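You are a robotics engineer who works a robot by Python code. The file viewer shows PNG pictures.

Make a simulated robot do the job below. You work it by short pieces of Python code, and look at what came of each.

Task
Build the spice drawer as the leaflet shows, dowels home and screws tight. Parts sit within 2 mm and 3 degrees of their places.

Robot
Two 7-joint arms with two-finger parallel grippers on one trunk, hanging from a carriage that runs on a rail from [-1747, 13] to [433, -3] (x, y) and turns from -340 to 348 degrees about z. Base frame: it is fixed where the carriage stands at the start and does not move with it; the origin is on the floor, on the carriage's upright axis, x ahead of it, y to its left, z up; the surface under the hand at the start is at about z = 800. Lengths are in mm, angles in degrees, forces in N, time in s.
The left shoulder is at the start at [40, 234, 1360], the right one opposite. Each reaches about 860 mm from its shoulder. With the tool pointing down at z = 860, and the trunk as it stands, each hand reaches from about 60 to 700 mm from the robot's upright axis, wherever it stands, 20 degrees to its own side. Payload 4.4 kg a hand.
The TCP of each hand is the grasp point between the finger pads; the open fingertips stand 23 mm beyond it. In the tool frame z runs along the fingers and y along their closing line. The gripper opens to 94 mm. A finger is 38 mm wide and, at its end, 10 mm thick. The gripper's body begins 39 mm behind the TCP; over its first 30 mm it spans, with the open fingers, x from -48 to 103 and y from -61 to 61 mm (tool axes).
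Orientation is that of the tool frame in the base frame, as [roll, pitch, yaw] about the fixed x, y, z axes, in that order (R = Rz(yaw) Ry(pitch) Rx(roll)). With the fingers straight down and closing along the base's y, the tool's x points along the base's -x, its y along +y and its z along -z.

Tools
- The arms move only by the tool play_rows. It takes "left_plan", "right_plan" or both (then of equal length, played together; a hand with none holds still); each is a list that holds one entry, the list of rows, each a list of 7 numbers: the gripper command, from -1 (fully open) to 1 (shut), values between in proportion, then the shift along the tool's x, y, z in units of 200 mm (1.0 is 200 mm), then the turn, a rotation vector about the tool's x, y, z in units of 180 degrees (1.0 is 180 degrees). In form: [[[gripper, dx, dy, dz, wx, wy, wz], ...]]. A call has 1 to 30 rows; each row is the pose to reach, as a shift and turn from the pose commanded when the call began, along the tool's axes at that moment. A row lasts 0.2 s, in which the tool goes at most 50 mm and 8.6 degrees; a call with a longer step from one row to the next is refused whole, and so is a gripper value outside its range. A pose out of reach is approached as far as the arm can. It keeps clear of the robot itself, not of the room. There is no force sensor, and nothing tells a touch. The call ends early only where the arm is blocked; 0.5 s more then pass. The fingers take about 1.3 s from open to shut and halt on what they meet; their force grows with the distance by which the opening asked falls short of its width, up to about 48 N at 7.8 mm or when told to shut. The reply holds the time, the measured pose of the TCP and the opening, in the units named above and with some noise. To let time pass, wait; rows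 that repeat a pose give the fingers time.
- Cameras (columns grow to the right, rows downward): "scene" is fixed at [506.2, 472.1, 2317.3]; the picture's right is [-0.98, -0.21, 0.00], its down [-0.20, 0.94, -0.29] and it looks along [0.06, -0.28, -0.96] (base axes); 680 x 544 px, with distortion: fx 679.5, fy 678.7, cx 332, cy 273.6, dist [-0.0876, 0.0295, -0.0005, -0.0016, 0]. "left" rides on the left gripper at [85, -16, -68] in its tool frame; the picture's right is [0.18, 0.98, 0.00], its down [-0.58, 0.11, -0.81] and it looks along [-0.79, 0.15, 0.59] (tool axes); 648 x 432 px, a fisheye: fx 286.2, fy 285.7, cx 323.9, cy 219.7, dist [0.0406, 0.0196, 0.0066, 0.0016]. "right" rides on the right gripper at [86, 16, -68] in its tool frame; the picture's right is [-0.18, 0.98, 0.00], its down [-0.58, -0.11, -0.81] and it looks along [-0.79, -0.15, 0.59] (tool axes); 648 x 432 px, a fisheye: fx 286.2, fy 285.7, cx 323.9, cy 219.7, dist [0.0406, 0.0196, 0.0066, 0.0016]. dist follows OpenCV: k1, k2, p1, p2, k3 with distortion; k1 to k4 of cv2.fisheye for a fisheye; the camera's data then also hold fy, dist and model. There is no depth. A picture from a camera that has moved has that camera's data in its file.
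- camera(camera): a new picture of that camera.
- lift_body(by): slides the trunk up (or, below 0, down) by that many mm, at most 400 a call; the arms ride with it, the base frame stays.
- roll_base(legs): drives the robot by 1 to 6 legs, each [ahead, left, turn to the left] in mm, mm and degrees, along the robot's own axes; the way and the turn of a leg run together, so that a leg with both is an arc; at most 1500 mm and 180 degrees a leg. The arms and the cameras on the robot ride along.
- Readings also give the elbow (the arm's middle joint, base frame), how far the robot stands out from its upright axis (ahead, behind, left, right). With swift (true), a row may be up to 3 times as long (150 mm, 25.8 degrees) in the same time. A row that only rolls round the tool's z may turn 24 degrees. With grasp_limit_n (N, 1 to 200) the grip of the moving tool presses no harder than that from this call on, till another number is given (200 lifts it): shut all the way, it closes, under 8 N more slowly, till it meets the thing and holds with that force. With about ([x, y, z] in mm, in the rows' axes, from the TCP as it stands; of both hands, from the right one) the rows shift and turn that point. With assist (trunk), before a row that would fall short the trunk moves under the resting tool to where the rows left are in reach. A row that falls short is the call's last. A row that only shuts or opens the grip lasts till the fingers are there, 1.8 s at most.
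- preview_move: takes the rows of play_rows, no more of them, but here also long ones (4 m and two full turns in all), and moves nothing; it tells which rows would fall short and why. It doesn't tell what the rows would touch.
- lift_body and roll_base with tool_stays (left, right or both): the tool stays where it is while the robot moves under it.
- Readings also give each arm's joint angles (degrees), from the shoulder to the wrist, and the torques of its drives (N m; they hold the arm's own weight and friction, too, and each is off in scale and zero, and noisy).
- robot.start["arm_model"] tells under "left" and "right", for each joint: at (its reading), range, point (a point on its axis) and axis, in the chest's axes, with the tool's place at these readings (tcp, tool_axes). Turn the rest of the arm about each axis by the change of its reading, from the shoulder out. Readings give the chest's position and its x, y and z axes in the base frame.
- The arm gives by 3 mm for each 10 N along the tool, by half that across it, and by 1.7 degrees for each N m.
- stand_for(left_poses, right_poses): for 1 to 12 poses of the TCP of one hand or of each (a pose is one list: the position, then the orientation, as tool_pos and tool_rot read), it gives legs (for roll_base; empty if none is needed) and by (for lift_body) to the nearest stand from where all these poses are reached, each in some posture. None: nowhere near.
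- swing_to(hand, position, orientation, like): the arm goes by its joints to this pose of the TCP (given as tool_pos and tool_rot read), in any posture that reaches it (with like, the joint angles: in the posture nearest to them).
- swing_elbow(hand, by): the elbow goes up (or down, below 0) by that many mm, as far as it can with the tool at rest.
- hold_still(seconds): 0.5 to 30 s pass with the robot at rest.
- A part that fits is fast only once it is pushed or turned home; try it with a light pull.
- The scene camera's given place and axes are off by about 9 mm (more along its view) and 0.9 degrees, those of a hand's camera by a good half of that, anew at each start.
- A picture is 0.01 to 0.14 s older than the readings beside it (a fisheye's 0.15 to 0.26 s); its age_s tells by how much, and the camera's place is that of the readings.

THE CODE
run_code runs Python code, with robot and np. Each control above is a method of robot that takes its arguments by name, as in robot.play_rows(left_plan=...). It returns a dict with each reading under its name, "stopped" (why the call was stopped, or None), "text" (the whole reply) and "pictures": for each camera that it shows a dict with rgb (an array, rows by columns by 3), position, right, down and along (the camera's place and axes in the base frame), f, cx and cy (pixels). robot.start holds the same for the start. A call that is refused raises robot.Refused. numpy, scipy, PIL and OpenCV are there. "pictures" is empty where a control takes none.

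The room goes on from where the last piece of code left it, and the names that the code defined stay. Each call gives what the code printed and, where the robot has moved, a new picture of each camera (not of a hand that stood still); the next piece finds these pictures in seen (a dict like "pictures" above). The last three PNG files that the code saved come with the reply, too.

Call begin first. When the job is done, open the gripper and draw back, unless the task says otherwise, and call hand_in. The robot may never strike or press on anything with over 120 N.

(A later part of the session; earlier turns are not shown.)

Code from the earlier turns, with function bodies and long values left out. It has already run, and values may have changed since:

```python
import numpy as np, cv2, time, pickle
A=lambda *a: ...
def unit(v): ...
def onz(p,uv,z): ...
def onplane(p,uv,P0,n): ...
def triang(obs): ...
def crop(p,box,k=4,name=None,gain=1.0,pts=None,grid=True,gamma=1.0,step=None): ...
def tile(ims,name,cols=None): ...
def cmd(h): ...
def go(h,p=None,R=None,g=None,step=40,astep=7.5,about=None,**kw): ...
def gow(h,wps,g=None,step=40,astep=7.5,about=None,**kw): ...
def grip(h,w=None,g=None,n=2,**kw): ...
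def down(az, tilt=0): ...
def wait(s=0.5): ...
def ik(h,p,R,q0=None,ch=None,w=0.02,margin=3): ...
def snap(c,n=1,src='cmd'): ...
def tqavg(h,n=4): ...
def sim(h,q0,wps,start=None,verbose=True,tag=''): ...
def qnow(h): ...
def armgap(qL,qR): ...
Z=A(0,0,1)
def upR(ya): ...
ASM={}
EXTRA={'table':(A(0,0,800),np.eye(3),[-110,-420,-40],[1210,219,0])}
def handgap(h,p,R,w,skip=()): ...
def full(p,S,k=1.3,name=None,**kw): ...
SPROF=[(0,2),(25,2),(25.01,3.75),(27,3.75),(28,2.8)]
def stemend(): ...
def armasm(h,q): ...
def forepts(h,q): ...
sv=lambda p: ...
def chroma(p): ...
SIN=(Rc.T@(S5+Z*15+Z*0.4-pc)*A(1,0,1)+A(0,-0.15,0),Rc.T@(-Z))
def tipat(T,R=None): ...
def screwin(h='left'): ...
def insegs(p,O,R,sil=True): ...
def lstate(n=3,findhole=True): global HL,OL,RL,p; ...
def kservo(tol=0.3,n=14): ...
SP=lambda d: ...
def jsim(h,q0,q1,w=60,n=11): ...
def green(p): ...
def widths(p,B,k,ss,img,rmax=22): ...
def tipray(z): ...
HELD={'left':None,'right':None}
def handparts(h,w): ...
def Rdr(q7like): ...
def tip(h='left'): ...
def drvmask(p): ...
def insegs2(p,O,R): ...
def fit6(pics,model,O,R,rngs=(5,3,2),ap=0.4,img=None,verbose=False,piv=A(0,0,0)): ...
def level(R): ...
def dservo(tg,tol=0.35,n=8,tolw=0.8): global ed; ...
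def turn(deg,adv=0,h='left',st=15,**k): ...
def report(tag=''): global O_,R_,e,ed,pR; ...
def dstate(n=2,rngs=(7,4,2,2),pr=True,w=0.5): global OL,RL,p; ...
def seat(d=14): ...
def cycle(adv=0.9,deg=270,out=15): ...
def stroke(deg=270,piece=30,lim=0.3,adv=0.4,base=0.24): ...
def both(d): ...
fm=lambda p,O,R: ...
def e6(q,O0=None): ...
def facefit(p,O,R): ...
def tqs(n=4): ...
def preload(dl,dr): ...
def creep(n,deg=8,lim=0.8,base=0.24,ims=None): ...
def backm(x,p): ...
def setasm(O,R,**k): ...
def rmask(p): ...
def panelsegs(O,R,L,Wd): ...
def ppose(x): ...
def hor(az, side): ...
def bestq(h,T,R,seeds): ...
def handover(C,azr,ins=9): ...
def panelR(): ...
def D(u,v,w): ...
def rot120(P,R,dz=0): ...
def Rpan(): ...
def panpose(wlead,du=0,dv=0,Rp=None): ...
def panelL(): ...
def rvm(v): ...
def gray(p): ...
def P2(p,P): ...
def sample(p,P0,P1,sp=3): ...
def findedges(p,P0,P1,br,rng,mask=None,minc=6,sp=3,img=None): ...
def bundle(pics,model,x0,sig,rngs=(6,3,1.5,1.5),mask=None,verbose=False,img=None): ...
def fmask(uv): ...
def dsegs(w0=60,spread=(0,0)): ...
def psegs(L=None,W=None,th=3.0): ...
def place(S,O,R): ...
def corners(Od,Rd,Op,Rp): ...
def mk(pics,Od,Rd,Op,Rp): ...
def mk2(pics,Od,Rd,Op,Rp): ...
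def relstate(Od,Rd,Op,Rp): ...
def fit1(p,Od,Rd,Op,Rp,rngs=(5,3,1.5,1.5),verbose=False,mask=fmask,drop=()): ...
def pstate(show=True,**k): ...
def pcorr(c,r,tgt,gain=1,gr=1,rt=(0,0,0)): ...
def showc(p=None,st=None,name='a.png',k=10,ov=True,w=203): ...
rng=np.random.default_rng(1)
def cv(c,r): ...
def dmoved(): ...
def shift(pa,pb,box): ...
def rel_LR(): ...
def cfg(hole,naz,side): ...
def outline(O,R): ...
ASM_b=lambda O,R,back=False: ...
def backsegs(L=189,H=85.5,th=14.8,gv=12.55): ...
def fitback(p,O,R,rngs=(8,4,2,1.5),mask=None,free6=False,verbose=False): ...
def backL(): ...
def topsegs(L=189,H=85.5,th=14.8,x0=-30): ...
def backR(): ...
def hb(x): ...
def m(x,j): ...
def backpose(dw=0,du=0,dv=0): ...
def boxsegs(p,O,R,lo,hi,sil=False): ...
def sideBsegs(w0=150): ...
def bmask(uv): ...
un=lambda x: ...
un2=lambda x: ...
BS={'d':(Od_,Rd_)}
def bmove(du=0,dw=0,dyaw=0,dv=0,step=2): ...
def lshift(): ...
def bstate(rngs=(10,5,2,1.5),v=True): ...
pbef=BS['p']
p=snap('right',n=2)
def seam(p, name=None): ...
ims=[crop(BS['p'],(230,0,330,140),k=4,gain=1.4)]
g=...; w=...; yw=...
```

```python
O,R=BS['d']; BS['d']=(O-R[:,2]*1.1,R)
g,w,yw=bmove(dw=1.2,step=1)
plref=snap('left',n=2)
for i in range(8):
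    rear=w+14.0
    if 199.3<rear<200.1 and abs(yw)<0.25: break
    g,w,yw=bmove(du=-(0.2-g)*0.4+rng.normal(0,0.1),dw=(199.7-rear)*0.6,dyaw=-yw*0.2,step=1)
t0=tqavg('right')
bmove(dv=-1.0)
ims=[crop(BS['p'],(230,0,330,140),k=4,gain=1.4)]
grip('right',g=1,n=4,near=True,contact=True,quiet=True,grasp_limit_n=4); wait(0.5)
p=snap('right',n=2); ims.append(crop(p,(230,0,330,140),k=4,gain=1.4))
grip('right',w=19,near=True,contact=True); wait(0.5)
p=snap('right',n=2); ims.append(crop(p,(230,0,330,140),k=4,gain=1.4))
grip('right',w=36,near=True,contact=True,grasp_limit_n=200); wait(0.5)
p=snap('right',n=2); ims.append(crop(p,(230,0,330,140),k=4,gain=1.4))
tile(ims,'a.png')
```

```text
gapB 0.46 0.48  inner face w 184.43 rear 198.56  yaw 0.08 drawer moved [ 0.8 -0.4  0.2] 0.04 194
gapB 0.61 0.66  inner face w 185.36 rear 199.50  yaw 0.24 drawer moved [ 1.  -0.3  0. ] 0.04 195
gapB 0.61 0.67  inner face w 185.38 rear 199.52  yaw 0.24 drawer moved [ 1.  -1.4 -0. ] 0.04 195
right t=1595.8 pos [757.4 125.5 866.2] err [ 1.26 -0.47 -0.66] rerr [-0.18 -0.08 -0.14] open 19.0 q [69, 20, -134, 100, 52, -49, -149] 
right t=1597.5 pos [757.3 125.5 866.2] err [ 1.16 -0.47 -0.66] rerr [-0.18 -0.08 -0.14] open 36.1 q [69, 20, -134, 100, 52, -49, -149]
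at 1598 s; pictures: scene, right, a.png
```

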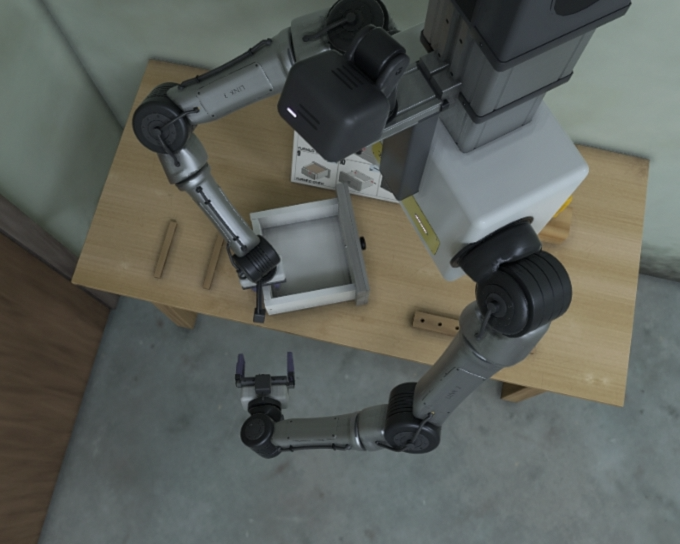

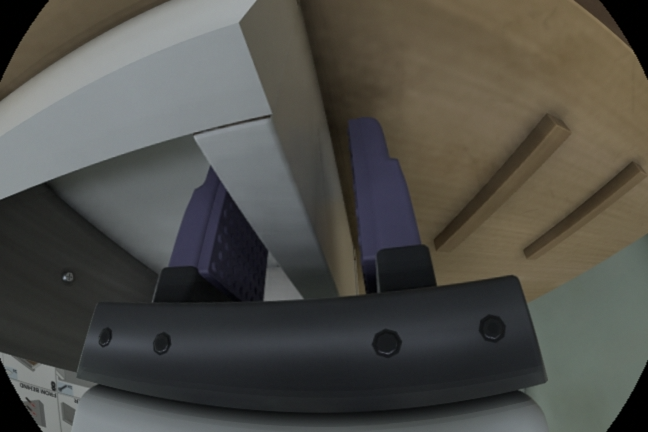

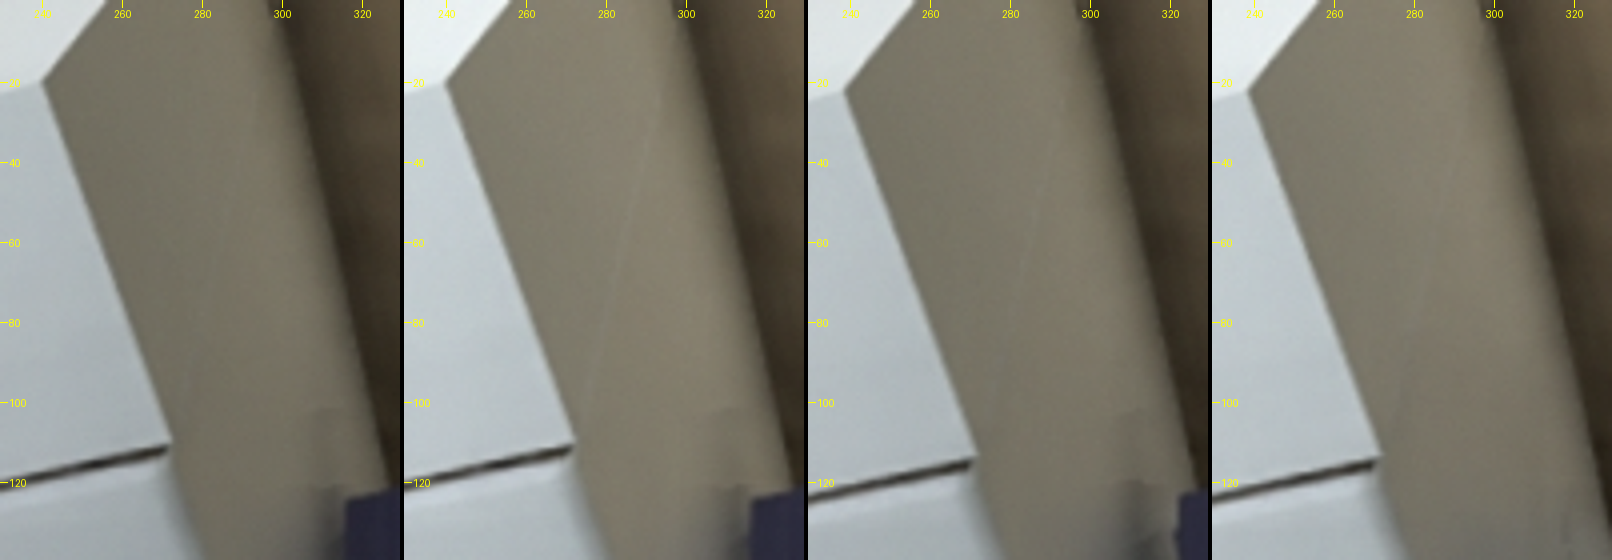

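```python
HELD['right']=None
O,R=BS['st']; yaw=np.degrees(np.arctan2(R[1,2],R[0,2])); RD=upR(yaw); OD=O+R@A(100,20,200)-RD@A(100,20,200); print(OD,yaw); OD[2]=862.7
a_=RD[:,2].copy(); u_=RD[:,0].copy(); setasm(OD,RD,back=True,bottom=True); print(ASM['back'][2:])
pR,RR=cmd('right')
go('right',pR+A(0,0,58),RR,near=True,step=10,quiet=True)
Rv=down(yaw+90); wr=[(D(-40,65,187),Rv),(D(-135,62,187),Rv)]
sim('right',qnow('right'),wr)
gow('right',wr,near=True,step=25); wait(0.5)
pa=snap('right',n=2)
c=P2(pa,D(-95,22,200))[0]; print(c)
crop(pa,(int(c[0])-90,max(0,int(c[1])-70),int(c[0])+50,max(0,int(c[1])-70)+120),k=8,gain=1.4,name='a.png')
```

```text
[597.15   9.67 862.74] 23.388104451898187
([-95, -62.95, 185], [95, 22.25, 200.3])
 right [785.  47. 928.] q [76, 34, -138, 118, 45, -51, -148] elb [ 970. -106. 1311.] clr 151 body/table e 0 mg 9
 right [822. -40. 925.] q [79, 47, -145, 121, 38, -46, -153] elb [ 977. -192. 1331.] clr 135 body/leaflet e 0 mg 2
right t=1601.7 pos [821.5 -40.7 924.7] err [-0.87 -0.7   0.  ] rerr [-0.01 -0.22  0.11] open 36.1 q [74, 51, -138, 120, 39, -49, -159] 
[319.18  44.06]
at 1602 s; pictures: scene, right, a.png
```

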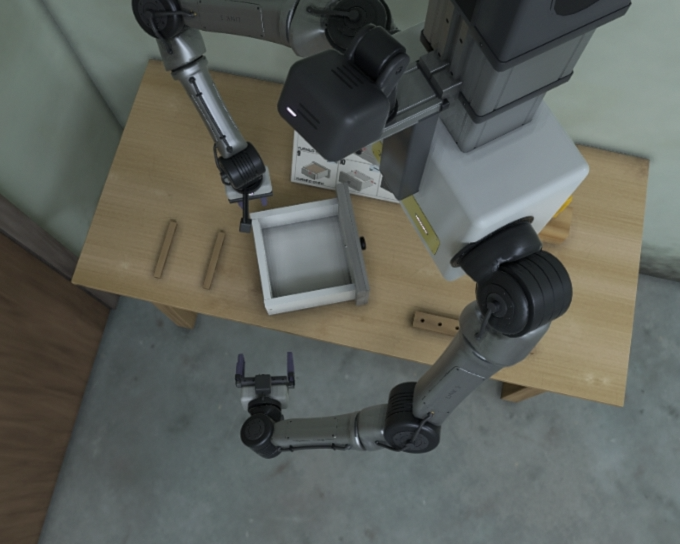

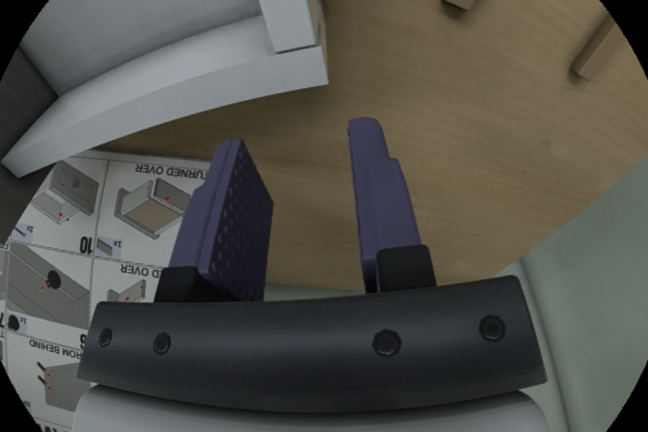

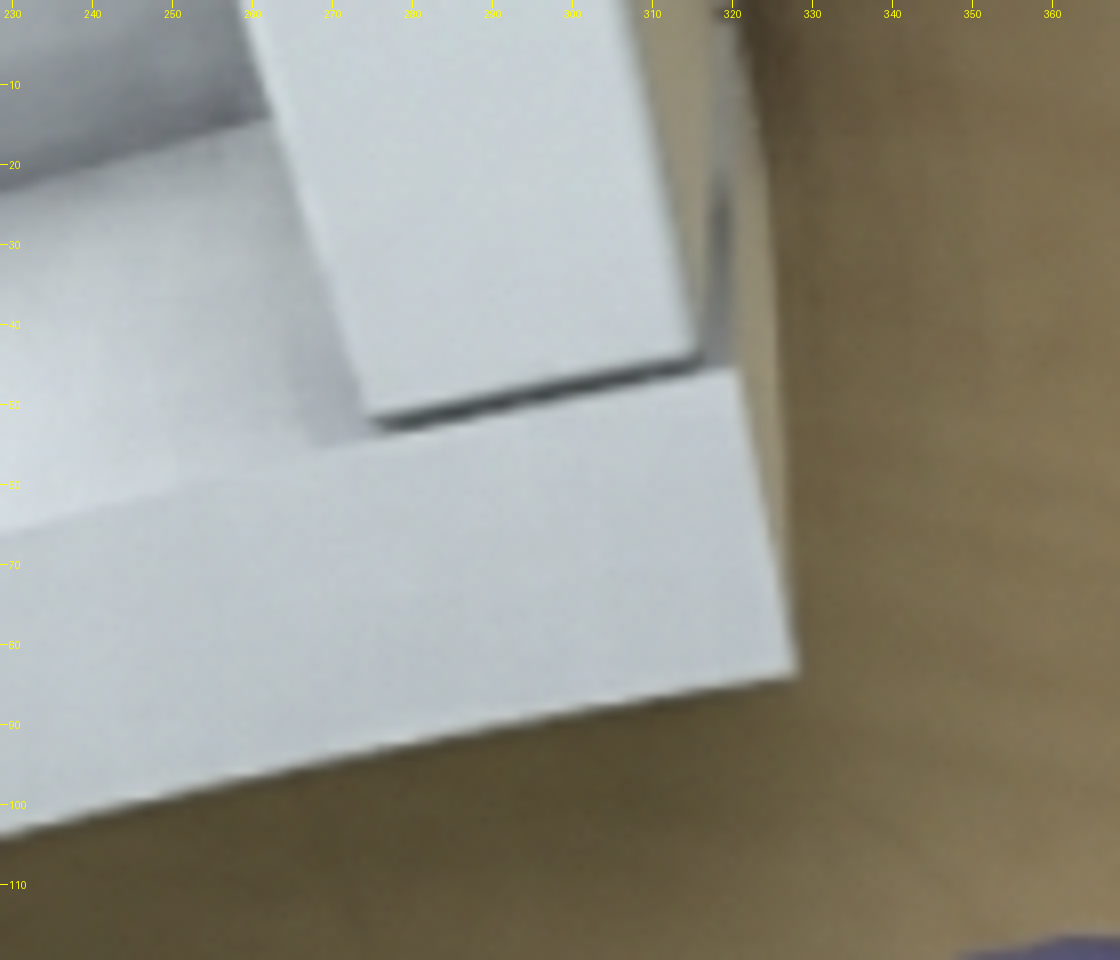

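```python
PG=(pR.copy(),RR.copy())
gow('right',[(D(-40,65,187),Rv),(PG[0]+A(0,0,58),PG[1])],near=True,step=25,quiet=True)
go('right',PG[0]+A(0,0,0.8),PG[1],near=True,step=10,quiet=True)
grip('right',w=19,near=True,contact=True,quiet=True)
grip('right',g=1,n=6,near=True,contact=True,quiet=True,grasp_limit_n=25); wait(0.5)
BS['d']=BS['st']
g,w,yw=bstate()
for i in range(12):
    rear=w+14.0
    if 199.35<rear<200.1 and -0.36<yw<0.03: break
    g,w,yw=bmove(du=-(0.3-g)*0.4+rng.normal(0,0.1),dw=(199.7-rear)*0.6,dyaw=(-0.15-yw)*0.6,step=1)
crop(BS['p'],(160,0,340,180),k=4.5,gain=1.4,name='a.png')
```

```text
gapB -0.12 -0.12  inner face w 185.48 rear 199.48  yaw 0.09 drawer moved [-0.5  1.2  0.2] 0.05 196
gapB -0.12 -0.12  inner face w 185.46 rear 199.47  yaw 0.08 drawer moved [-0.7  1.2  0.3] 0.04 196
gapB -0.04 -0.04  inner face w 186.16 rear 200.17  yaw 0.07 drawer moved [-0.7  1.2 -0.3] 0.05 197
gapB -0.03 -0.02  inner face w 186.24 rear 200.25  yaw 0.08 drawer moved [-0.9  1.2 -0.6] 0.04 197
gapB 0.20 0.12  inner face w 185.56 rear 199.57  yaw -0.26 drawer moved [-0.9  1.2 -0.3] 0.04 195
at 1613 s; pictures: scene, right, a.png
```

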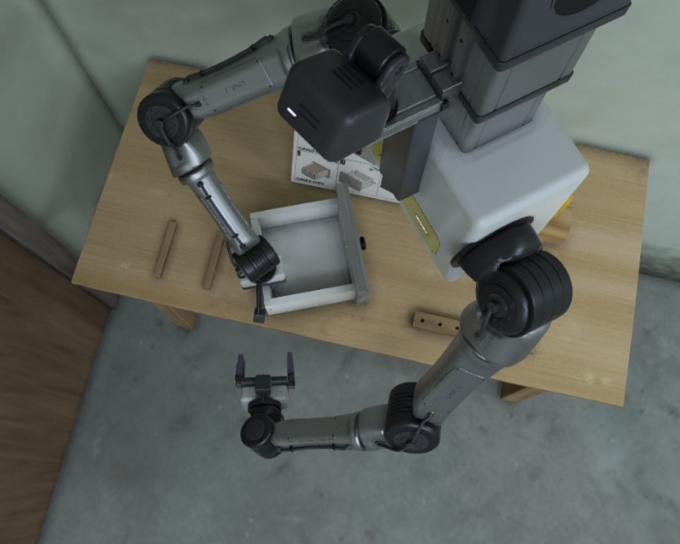

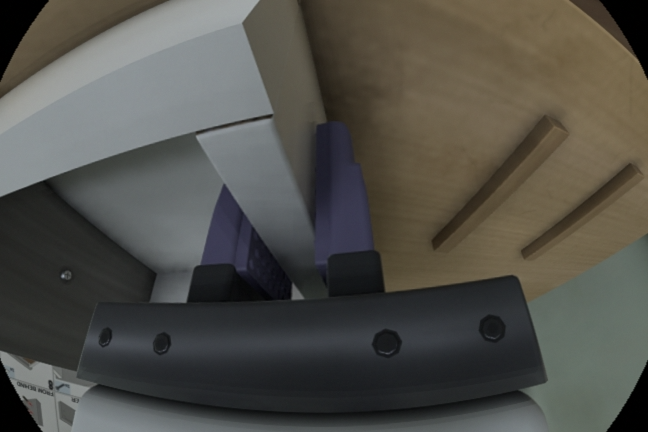

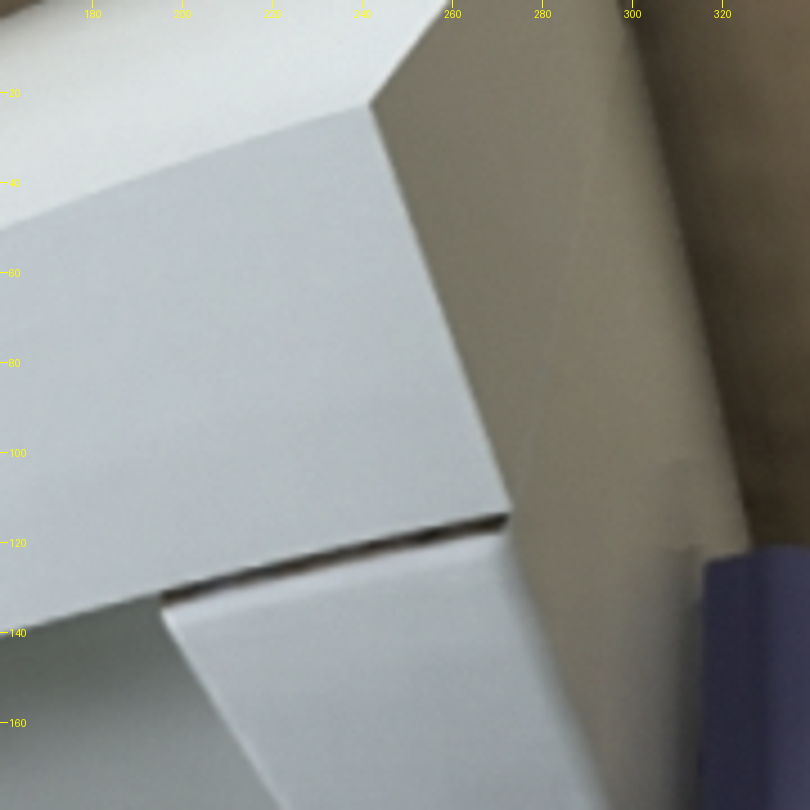

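```python
bmove(dv=-1.0)
grip('right',g=1,n=4,near=True,contact=True,quiet=True,grasp_limit_n=4); wait(0.5)
grip('right',w=19,near=True,contact=True,quiet=True); wait(0.5)
grip('right',w=36,near=True,contact=True,grasp_limit_n=200,quiet=True); wait(0.5)
pb=snap('right',n=2)
pR,RR=cmd('right')
go('right',pR+A(0,0,58),RR,near=True,step=10,quiet=True)
gow('right',[(D(-40,65,187),Rv),(D(-130,62,187),Rv)],near=True,step=25,quiet=True); wait(0.5)
pa=snap('right',n=2); c=P2(pa,D(-95,22,200))[0]
tile([crop(pb,(190,0,330,150),k=5.3,gain=1.4),crop(pa,(int(c[0])-70,0,int(c[0])+30,100),k=8,gain=1.4)],'a.png')
```

```text
gapB 0.20 0.12  inner face w 185.55 rear 199.55  yaw -0.26 drawer moved [-0.9  0.2 -0.2] 0.04 195
at 1622 s; pictures: scene, right, a.png
```

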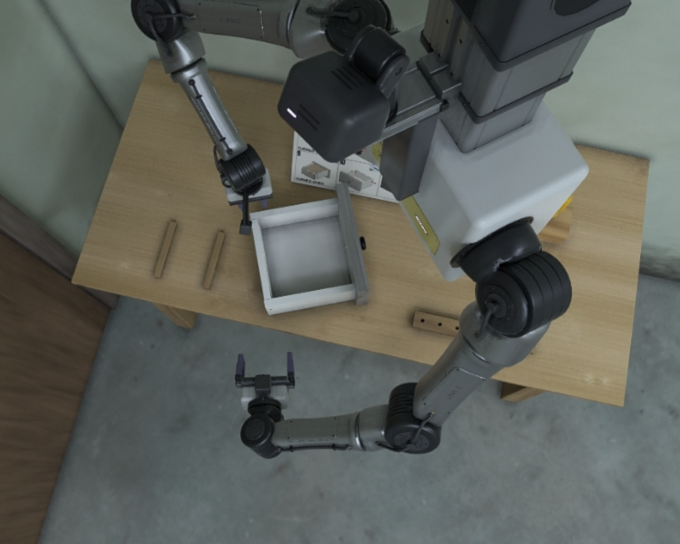

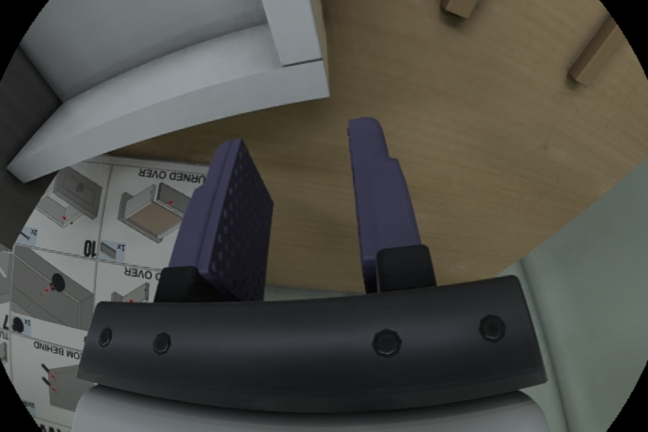

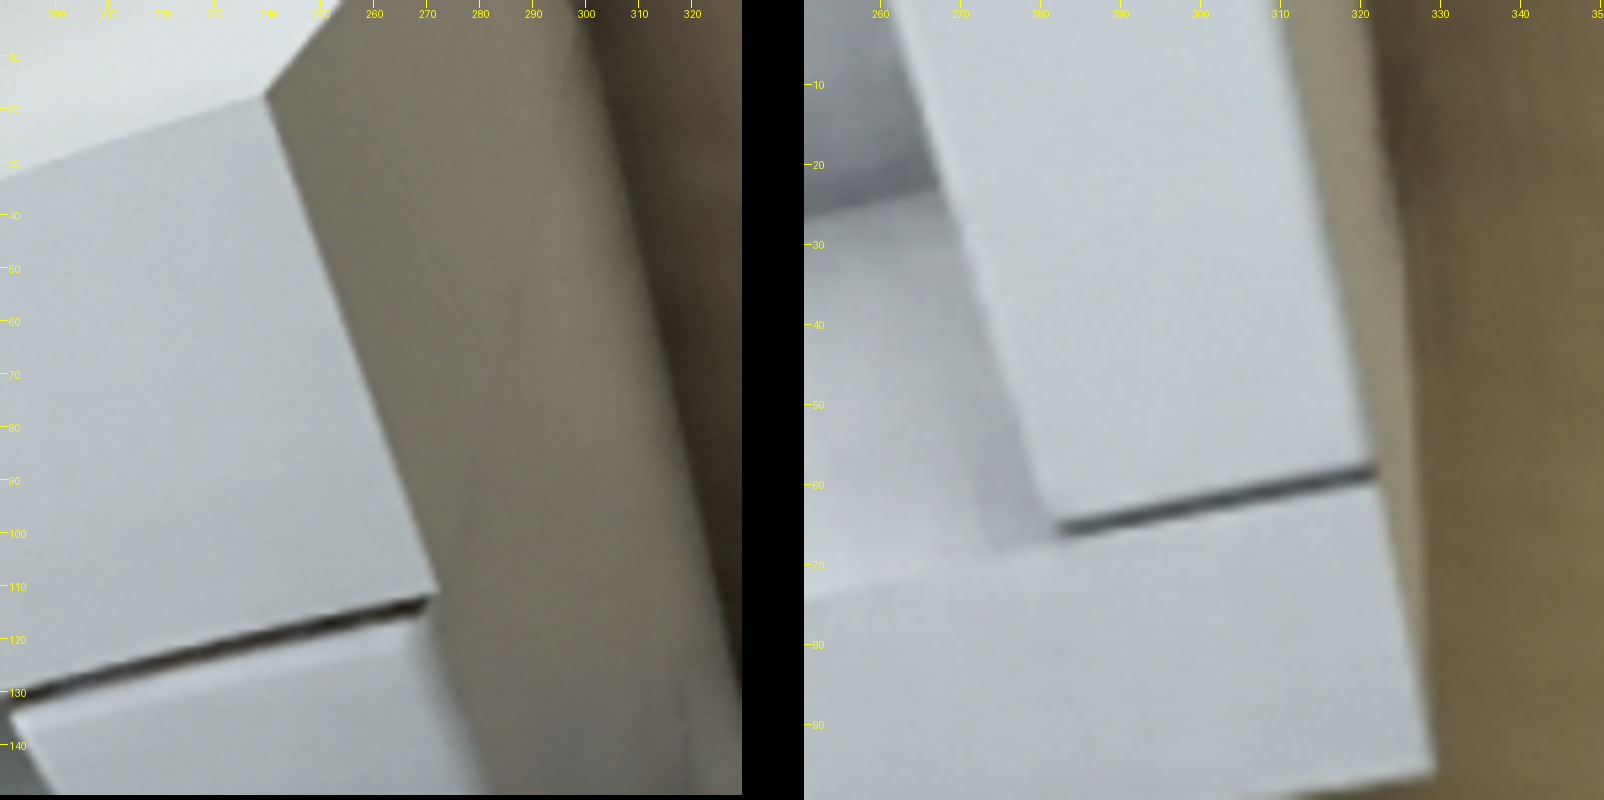

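```python
Rh=down(yaw+90,-20); Th=D(60,9,192.6)
wr=[(D(-40,65,187),Rv),(D(45,65,192.6),Rh)]
sim('right',qnow('right'),wr+[(Th,Rh)])
print(handgap('right',Th,Rh,32)[:6])
gow('right',wr,near=True,step=25,quiet=True)
go('right',Th,Rh,near=True,step=10); wait(0.5)
pa=snap('right',n=2)
full(pa,[s[:2] for s in place(sideBsegs(),OD,RD)]+[(D(110,-12.6,192.8),D(135,-12.6,192.8))],k=1.8,name='a.png')
```

```text
right [785.  47. 928.] q [72, 37, -132, 118, 45, -55, -152] elb [ 969. -130. 1293.] clr 151 body/table e 0 mg 12
 right [756. 127. 928.] q [66, 36, -124, 114, 35, -41, -149] elb [ 958. -125. 1264.] clr 149 body/table e 0 mg 19
 right [750. 141. 872.] q [60, 31, -123, 103, 33, -37, -150] elb [ 937. -105. 1228.] clr 93 body/table e 0 mg 22
[(7.0, 'palm', 'back'), (8.3, 'finger', 'back'), (9.4, 'finger', 'sideB'), (28.9, 'finger', 'bottom'), (38.6, 'palm', 'sideB'), (43.6, 'finger', 'table')]
right t=1625.9 pos [750.2 141.9 870. ] err [ 0.09  0.7  -1.7 ] rerr [-0.2  -0.29  0.04] open 36.1 q [60, 31, -123, 103, 34, -37, -150]
at 1626 s; pictures: scene, right, a.png
```

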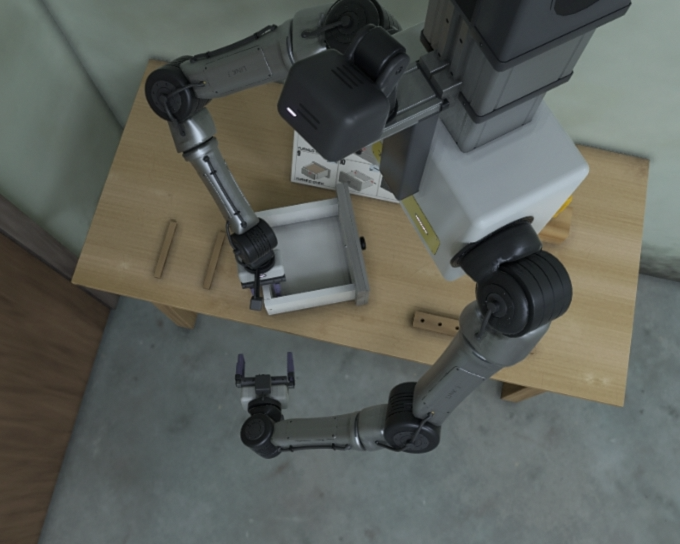

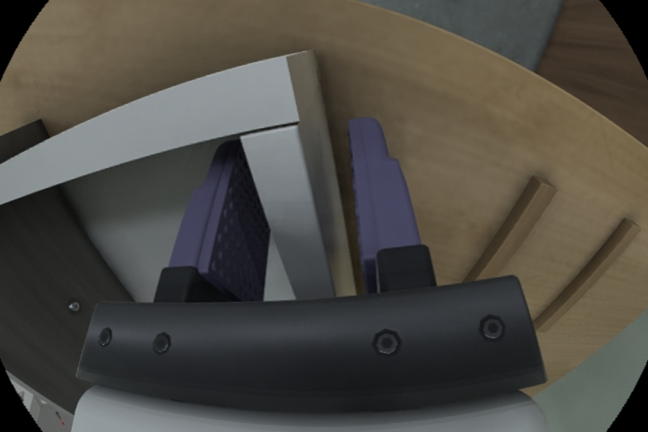

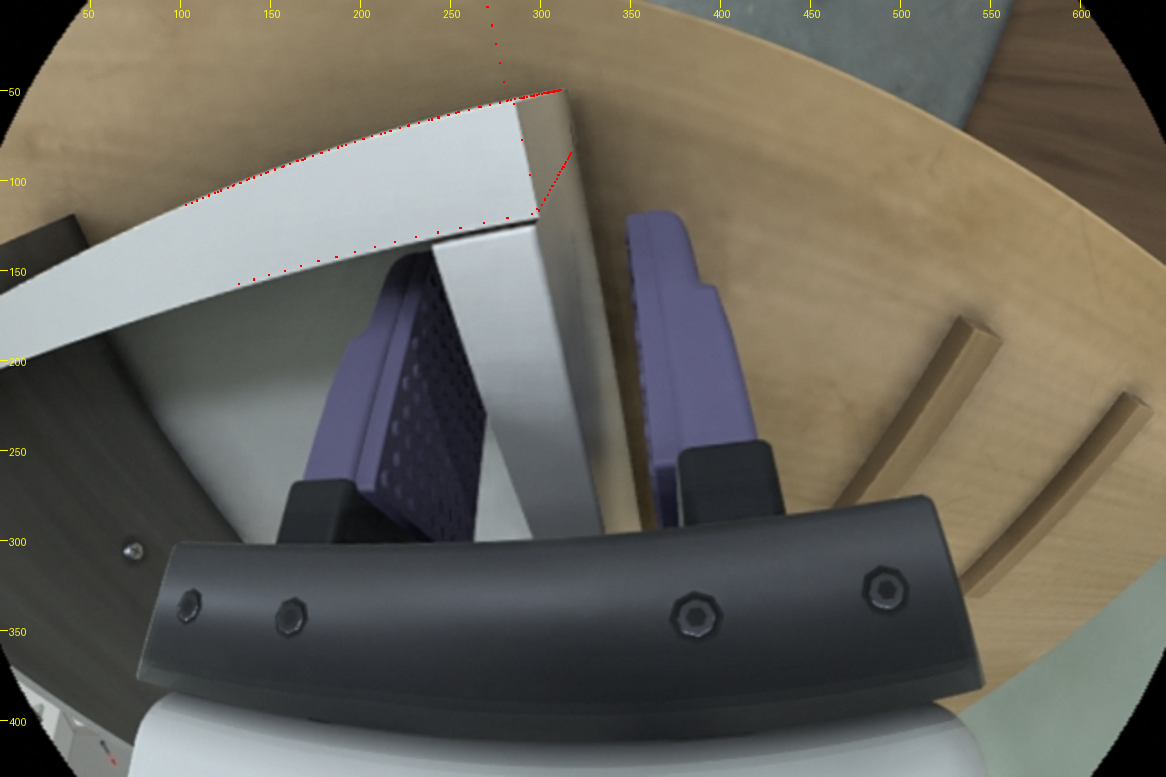

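```python
SC=A(194.3,134.5,836.6)
Rs=down(180,20); HEAD=A(9,0,19.5)
Ts=SC-Rs@HEAD
wl=[(A(640,400,920),down(130,50)),(A(480,430,950),down(165,20)),(A(330,380,930),down(180,15)),(A(190,260,905),Rs),(Ts+A(-15,0,45),Rs)]
sim('left',qnow('left'),wl+[(Ts,Rs)])
grip('left',w=24,quiet=True)
gow('left',wl); wait(0.5); pa=snap('left',n=2)
go('left',Ts+A(-8,0,16),Rs,near=True,step=10); wait(0.5); pb=snap('left',n=2)
tile([crop(p,(250,40,400,220),k=5,gain=1.5,pts=None) for p in (pa,pb)],'a.png'); print(P2(pa,SC),P2(pb,SC))
```

```text
left [640. 400. 920.] q [13, 36, -38, 88, 87, -61, -79] elb [ 254.  420. 1110.] clr 161 body/table e 0 mg 42
 left [480. 430. 950.] q [-11, 53, -25, 119, 46, -62, -19] elb [ 109.  414. 1175.] clr 223 body/table e 0 mg 25
 left [330. 380. 930.] q [-48, 57, -7, 127, 31, -50, -2] elb [   6.  354. 1250.] clr 192 body/table e 0 mg 17
 left [190. 260. 905.] q [-65, 69, -30, 122, -38, -28, 63] elb [  -7.  384. 1324.] clr 121 cam/table e 0 mg 1
 left [181. 134. 903.] q [-65, 54, -41, 120, -50, -35, 58] elb [ -35.  293. 1292.] clr 117 cam/table e 0 mg 1
 left [196. 134. 858.] q [-58, 50, -44, 113, -46, -33, 55] elb [ -24.  276. 1254.] clr 72 cam/table e 0 mg 8
left t=1633.8 pos [181.3 132.9 902.1] err [ 0.21 -1.6  -0.9 ] rerr [ 0.28 -0.2   0.1 ] open 23.8 q [-53, 60, -58, 120, -54, -43, 68] 
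left t=1635.3 pos [186.8 132.2 873.9] err [-1.29 -2.3  -0.1 ] rerr [ 0.19 -0.2   0.07] open 23.8 q [-50, 56, -58, 115, -52, -41, 67] 
[[327.12  90.48]] [[326.28 128.31]]
at 1636 s; pictures: scene, left, a.png
```

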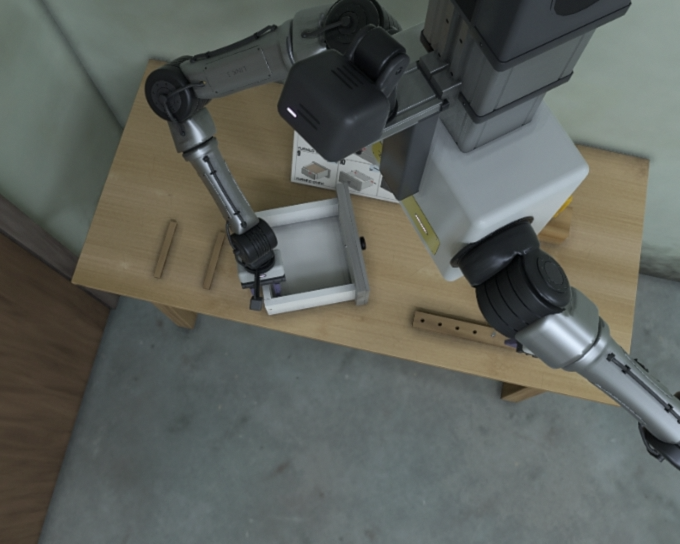

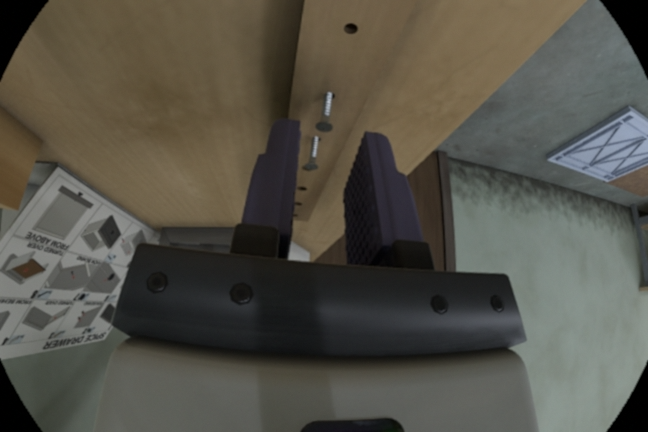

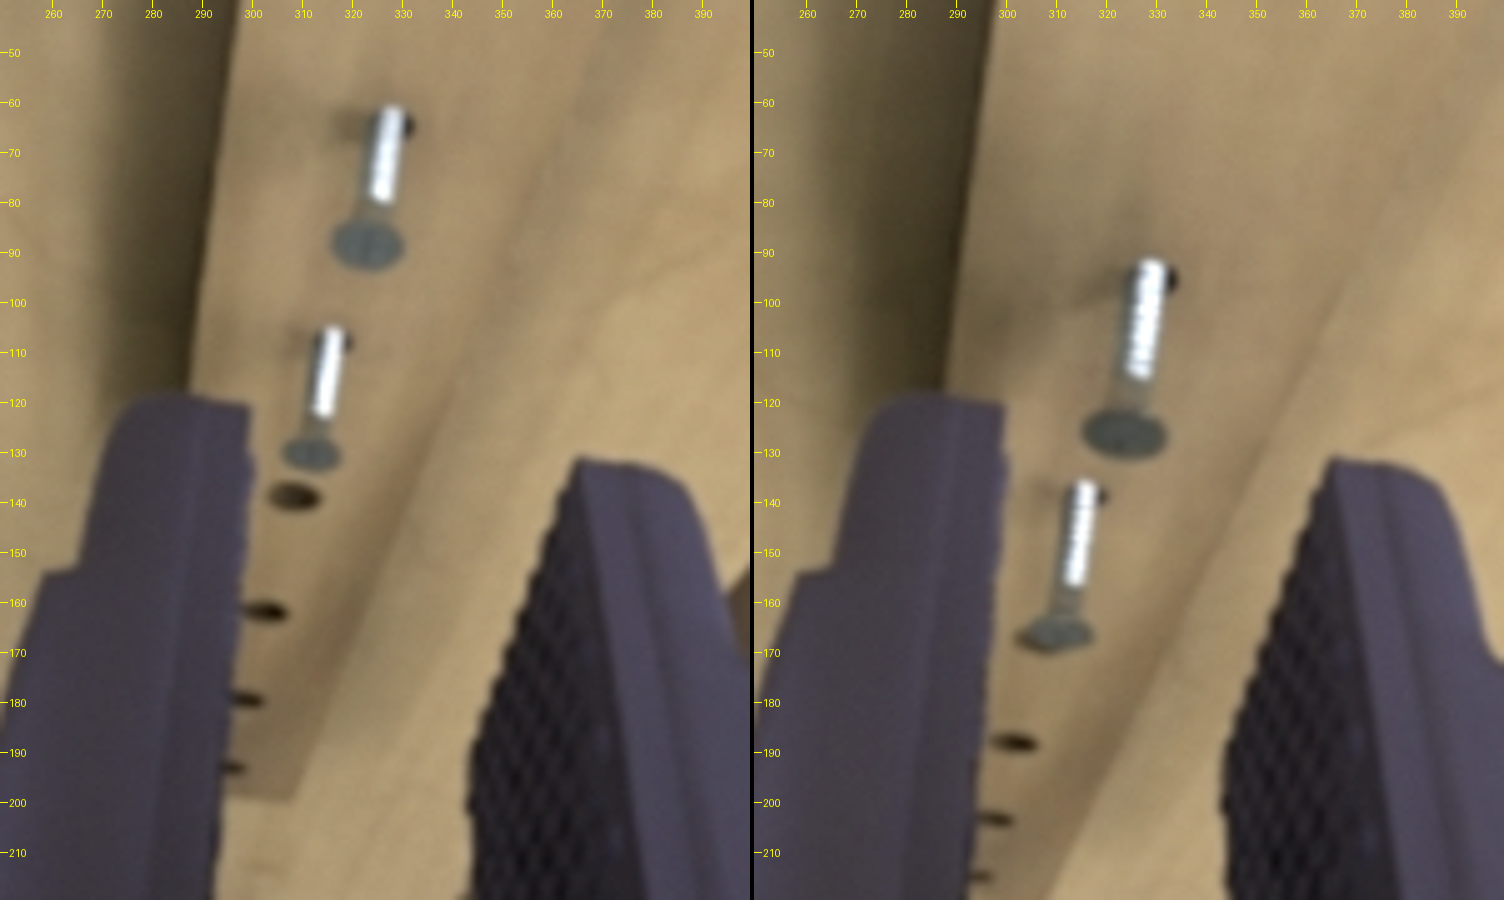

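```python
print(triang([(pa,(322.9,88.4)),(pb,(323.5,126.4))]))
print(triang([(pa,(327.4,64.5)),(pb,(328.5,95.3))]))
for z in (835.5,836.6,837.7): print(z,onz(pa,(322.9,88.4),z),onz(pb,(323.5,126.4),z), onz(pa,(311.6,130.2),z),onz(pb,(310.3,166.3),z))
print(onz(pa,(327.4,64.5),818),onz(pb,(328.5,95.3),818))
print(SPROF, SIN if 'SIN' in globals() else None)
```

```text
(array([192.56, 132.5 , 837.12]), [[0.9, -0.0], [-1.1, 0.0]])
(array([192.85, 133.79, 818.4 ]), [[0.8, -0.0], [-0.9, 0.0]])
835.5 [[194.43 132.24 835.5 ]] [[194.7  133.24 835.5 ]] [[234.52 131.76 835.5 ]] [[235.55 132.54 835.5 ]]
836.6 [[193.24 132.11 836.6 ]] [[193.16 133.05 836.6 ]] [[232.91 131.63 836.6 ]] [[233.4  132.36 836.6 ]]
837.7 [[192.05 131.98 837.7 ]] [[191.61 132.85 837.7 ]] [[231.3  131.51 837.7 ]] [[231.26 132.17 837.7 ]]
[[193.33 133.42 818.  ]] [[193.17 134.27 818.  ]]
[(0, 2), (25, 2), (25.01, 3.75), (27, 3.75), (28, 2.8)] (array([17.93, -0.15, 44.07]), array([0.34, 0.  , 0.94]))
at 1636 s; pictures: none, as the robot has not moved
```

```python
SC=A(193.1,133.0,836.7); HEAD=A(9,0,18.8)
Ts=SC-Rs@HEAD
EXTRA['screws']=(A(0,0,800),np.eye(3),[228,126,0],[240,138,38])
grip('left',w=16,quiet=True)
go('left',Ts,Rs,near=True,step=5,contact=True); wait(0.5); pb=snap('left',n=2)
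print(P2(pb,SC),handgap('left',Ts,Rs,16)[:3])
crop(pb,(260,70,390,220),k=6,gain=1.6,name='a.png')
```

```text
left t=1638.0 pos [193.9 131.  857.7] err [-1.23 -2.    0.26] rerr [ 0.19 -0.2   0.07] open 15.8 q [-48, 54, -58, 113, -51, -39, 66] 
[[327.54 151.27]] [(8.4, 'finger', 'screws'), (11.3, 'finger', 'rack'), (29.3, 'finger', 'table')]
at 1638 s; pictures: scene, left, a.png
```

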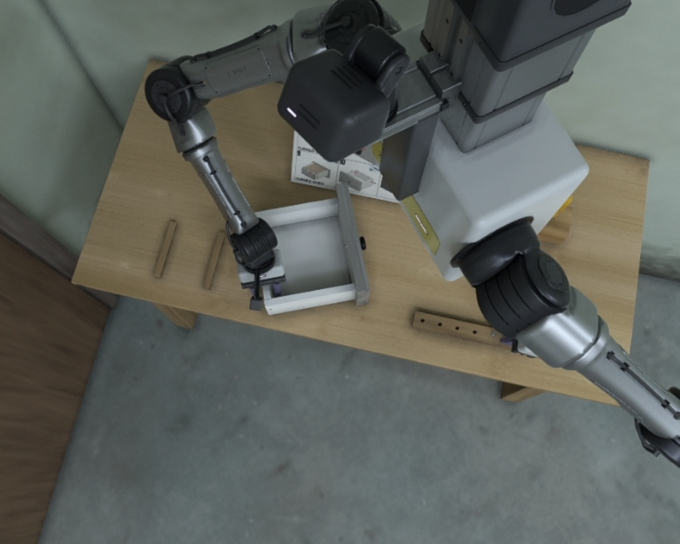

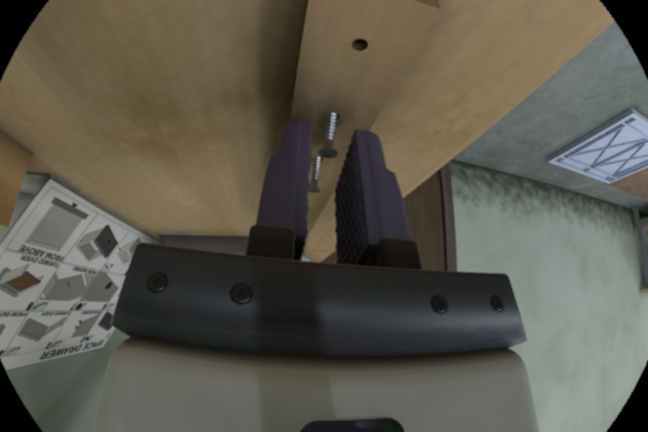

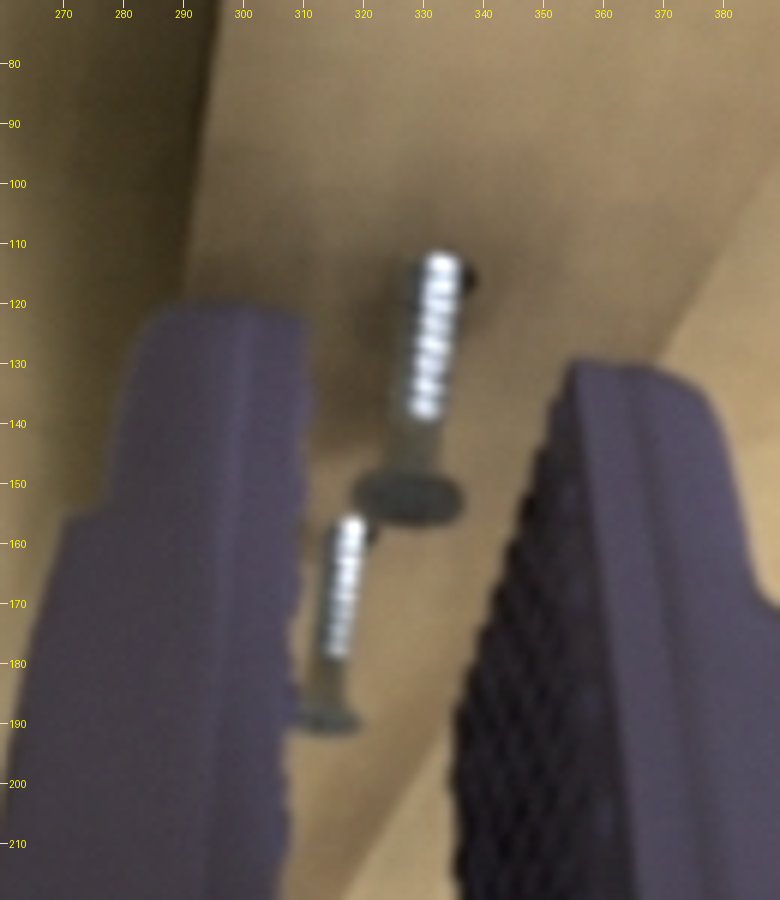

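```python
grip('left',g=1,n=6,near=True,contact=True,grasp_limit_n=20); wait(0.5)
p0=snap('left',n=2)
go('left',Ts+A(0,0,6),Rs,near=True,step=2,contact=True,quiet=True)
go('left',Ts+A(0,0,22),Rs,near=True,step=4,contact=True,quiet=True)
go('left',Ts+A(0,0,50),Rs,near=True,step=10); wait(0.5)
p1=snap('left',n=3)
tile([crop(p,(280,60,380,180),k=7,gain=1.7) for p in (p0,p1)],'a.png')
```

```text
left t=1640.6 pos [193.7 131.  857.9] err [-1.43 -2.    0.46] rerr [ 0.19 -0.2   0.07] open 6.8 q [-48, 54, -58, 113, -51, -39, 66] 
left t=1644.1 pos [195.  133.  908.6] err [-0.13  0.    1.16] rerr [ 0.19 -0.2   0.07] open 6.8 q [-52, 60, -59, 122, -51, -45, 65]
at 1645 s; pictures: scene, left, a.png
```

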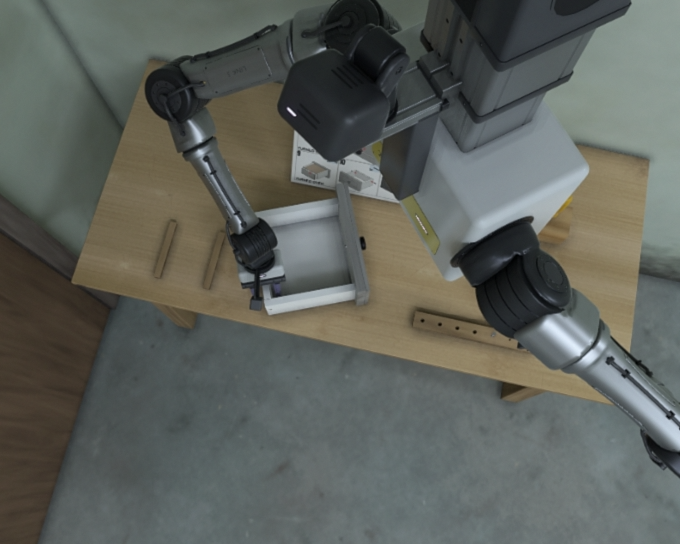

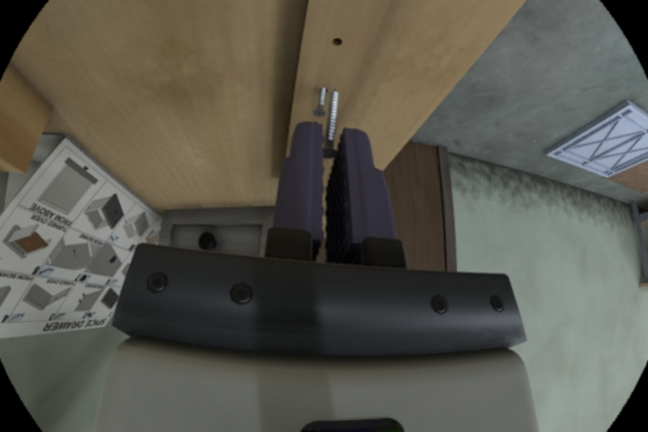

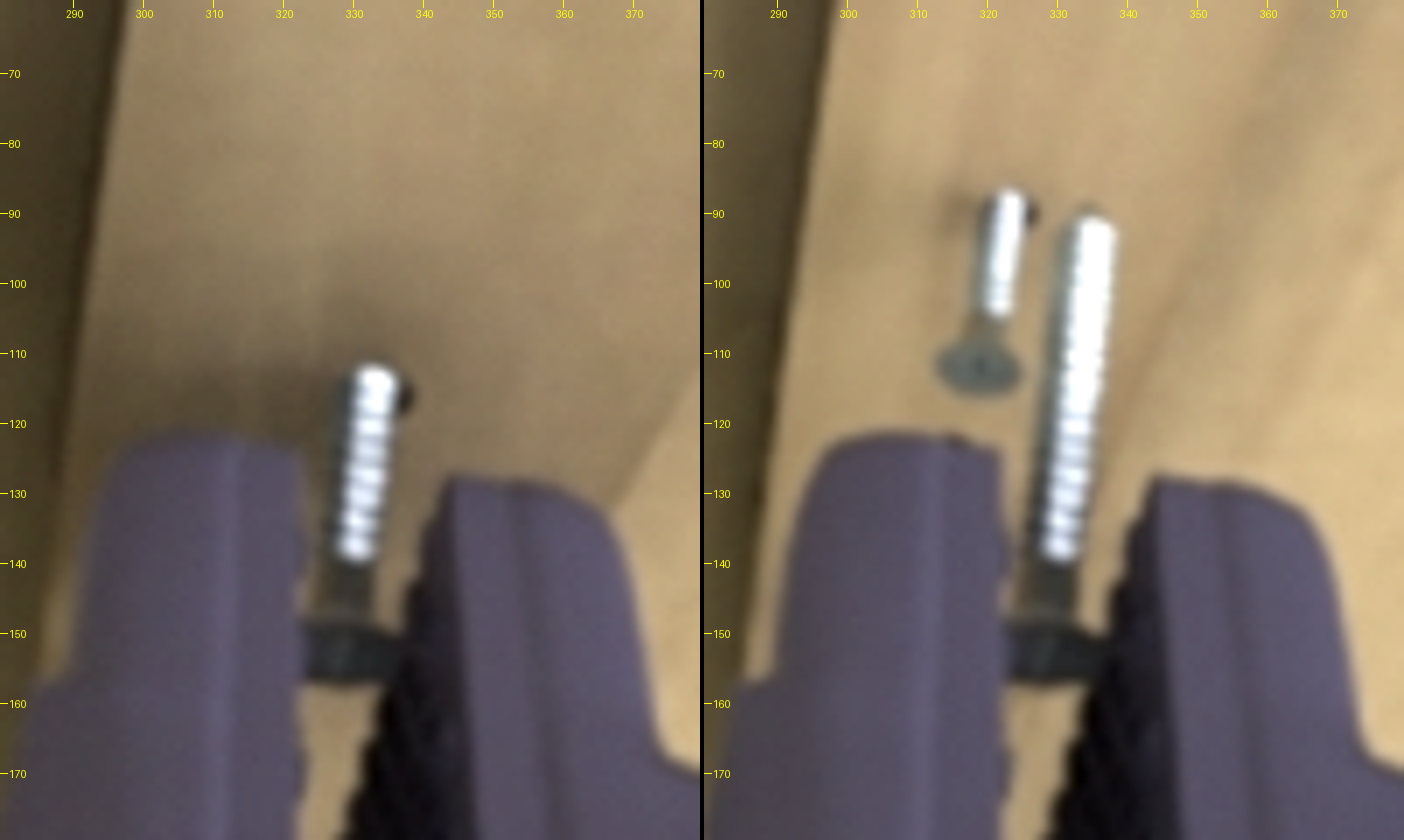

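```python
from scipy.optimize import least_squares as lsq
def screw_in_hand(p,head_uv,tip_uv,L=None):
    pL,RL_=cmd('left')
    h=RL_.T@(np.ravel(onplane(p,head_uv,pL+RL_@A(0,0,HEAD[2]),RL_[:,2]))-pL)
    def f(x):
        pit,lat,Ln=(20,x[0],x[1]) if L is None else (x[1],x[0],L)
        k=unit(A(np.sin(np.radians(pit)),np.tan(np.radians(lat)),np.cos(np.radians(pit))))
        return P2(p,pL+RL_@(h+k*Ln))[0]-A(tip_uv),k,Ln
    x=lsq(lambda x:f(x)[0],[0,30 if L is None else 20]).x
    return h,f(x)[1],f(x)[2],x
h,k,Ls,x=screw_in_hand(p1,(328,152.5),(334.5,88.5)); print(h,k,Ls,x)
HOLE=D(109.9,-12.65,192.8); print(HOLE)
def screwpose(h,k,Ln,gap,hole=None,n=None,d=(0,0,0)):
    hole=HOLE if hole is None else hole; n=u_ if n is None else n
    # world: screw axis -> -n ; tool x as upward as possible
    ex=unit(A(1,0,0)-k*k[0]); Mt=np.c_[k,ex,np.cross(k,ex)]
    Mw=np.c_[-n,Z,np.cross(-n,Z)]
    R=Mw@Mt.T
    return hole+n*gap+A(d)-R@(h+k*Ln),R
T,R=screwpose(h,k,Ls,40); print(T,np.round(R,2))
wl=[(A(190,260,915),Rs),(A(330,380,935),down(180,15)),(A(480,430,950),down(200,5)),(A(580,400,930),down(255,-35)),(T+A(0,0,15),R),(T,R)]
r=sim('left',qnow('left'),wl+[screwpose(h,k,Ls,-17)])
```

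```text
[ 8.41  0.3  18.8 ] [0.34 0.03 0.94] 34.37745209788013 [ 1.78 34.38]
[730.48 187.08 850.05]
[692.51 274.07 848.57] [[ 0.14 -0.91  0.4 ]
 [-0.31 -0.43 -0.85]
 [ 0.94 -0.01 -0.34]]
 left [190. 260. 915.] q [-49, 77, -53, 123, -46, -35, 77] elb [  24.  431. 1323.] clr 123 cam/table e 0 mg 15
 left [330. 380. 935.] q [-17, 79, -53, 128, 15, -39, 34] elb [  69.  474. 1315.] clr 146 body/table e 0 mg 15
 left [480. 430. 950.] q [9, 58, -49, 120, 40, -74, 33] elb [ 155.  470. 1198.] clr 210 body/table e 0 mg 17
 left [580. 400. 930.] q [19, 33, -40, 90, 70, -99, 69] elb [ 287.  430. 1113.] clr 238 body/table e 0 mg 16
 left [693. 274. 864.] q [11, 10, -27, 66, 87, -78, 74] elb [ 348.  304. 1051.] clr 89 body/table e 0 mg 20
 left [693. 274. 849.] q [12, 9, -27, 61, 88, -78, 70] elb [ 357.  303. 1052.] clr 80 body/table e 0 mg 32
 left [715. 222. 849.] q [10, 5, -29, 63, 84, -74, 73] elb [ 368.  276. 1047.] clr 44 body/table e 0 mg 28
at 1645 s; pictures: none, as the robot has not moved
```

```python
T2,R2_=screwpose(h,k,Ls,-19); q,e=ik('left',T2,R2_,A(10,5,-29,63,84,-74,73)); print(armgap(q,qnow('right')),handgap('left',T2,R2_,7)[:4])
gow('left',wl,step=30)
T,R=screwpose(h,k,Ls,14)
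go('left',T,R,near=True,step=8); wait(0.5)
pl=snap('left',n=3); pr_=snap('right',n=3)
print(P2(pl,HOLE),P2(pr_,HOLE))
tile([crop(pl,(280,40,380,170),k=7,gain=1.5),crop(pr_,(220,0,340,100),k=7,gain=1.5)],'a.png')
```

```text
(15, 'cam', 'cam') [(7.4, 'finger', 'sideB'), (22.5, 'finger', 'back'), (22.7, 'finger', 'table'), (28.2, 'palm', 'table')]
left t=1652.7 pos [693.9 272.2 850. ] err [ 1.39 -1.87  1.43] rerr [ 0.12 -0.25  0.17] open 6.8 q [11, 8, -25, 62, 86, -79, 70] 
left t=1654.0 pos [702.3 249.  847.7] err [-0.53 -1.21 -0.87] rerr [ 0.21 -0.21  0.07] open 6.8 q [10, 7, -26, 63, 84, -77, 72] 
[[336.63  67.7 ]] [[281.73  55.52]]
at 1654 s; pictures: scene, left, a.png
```

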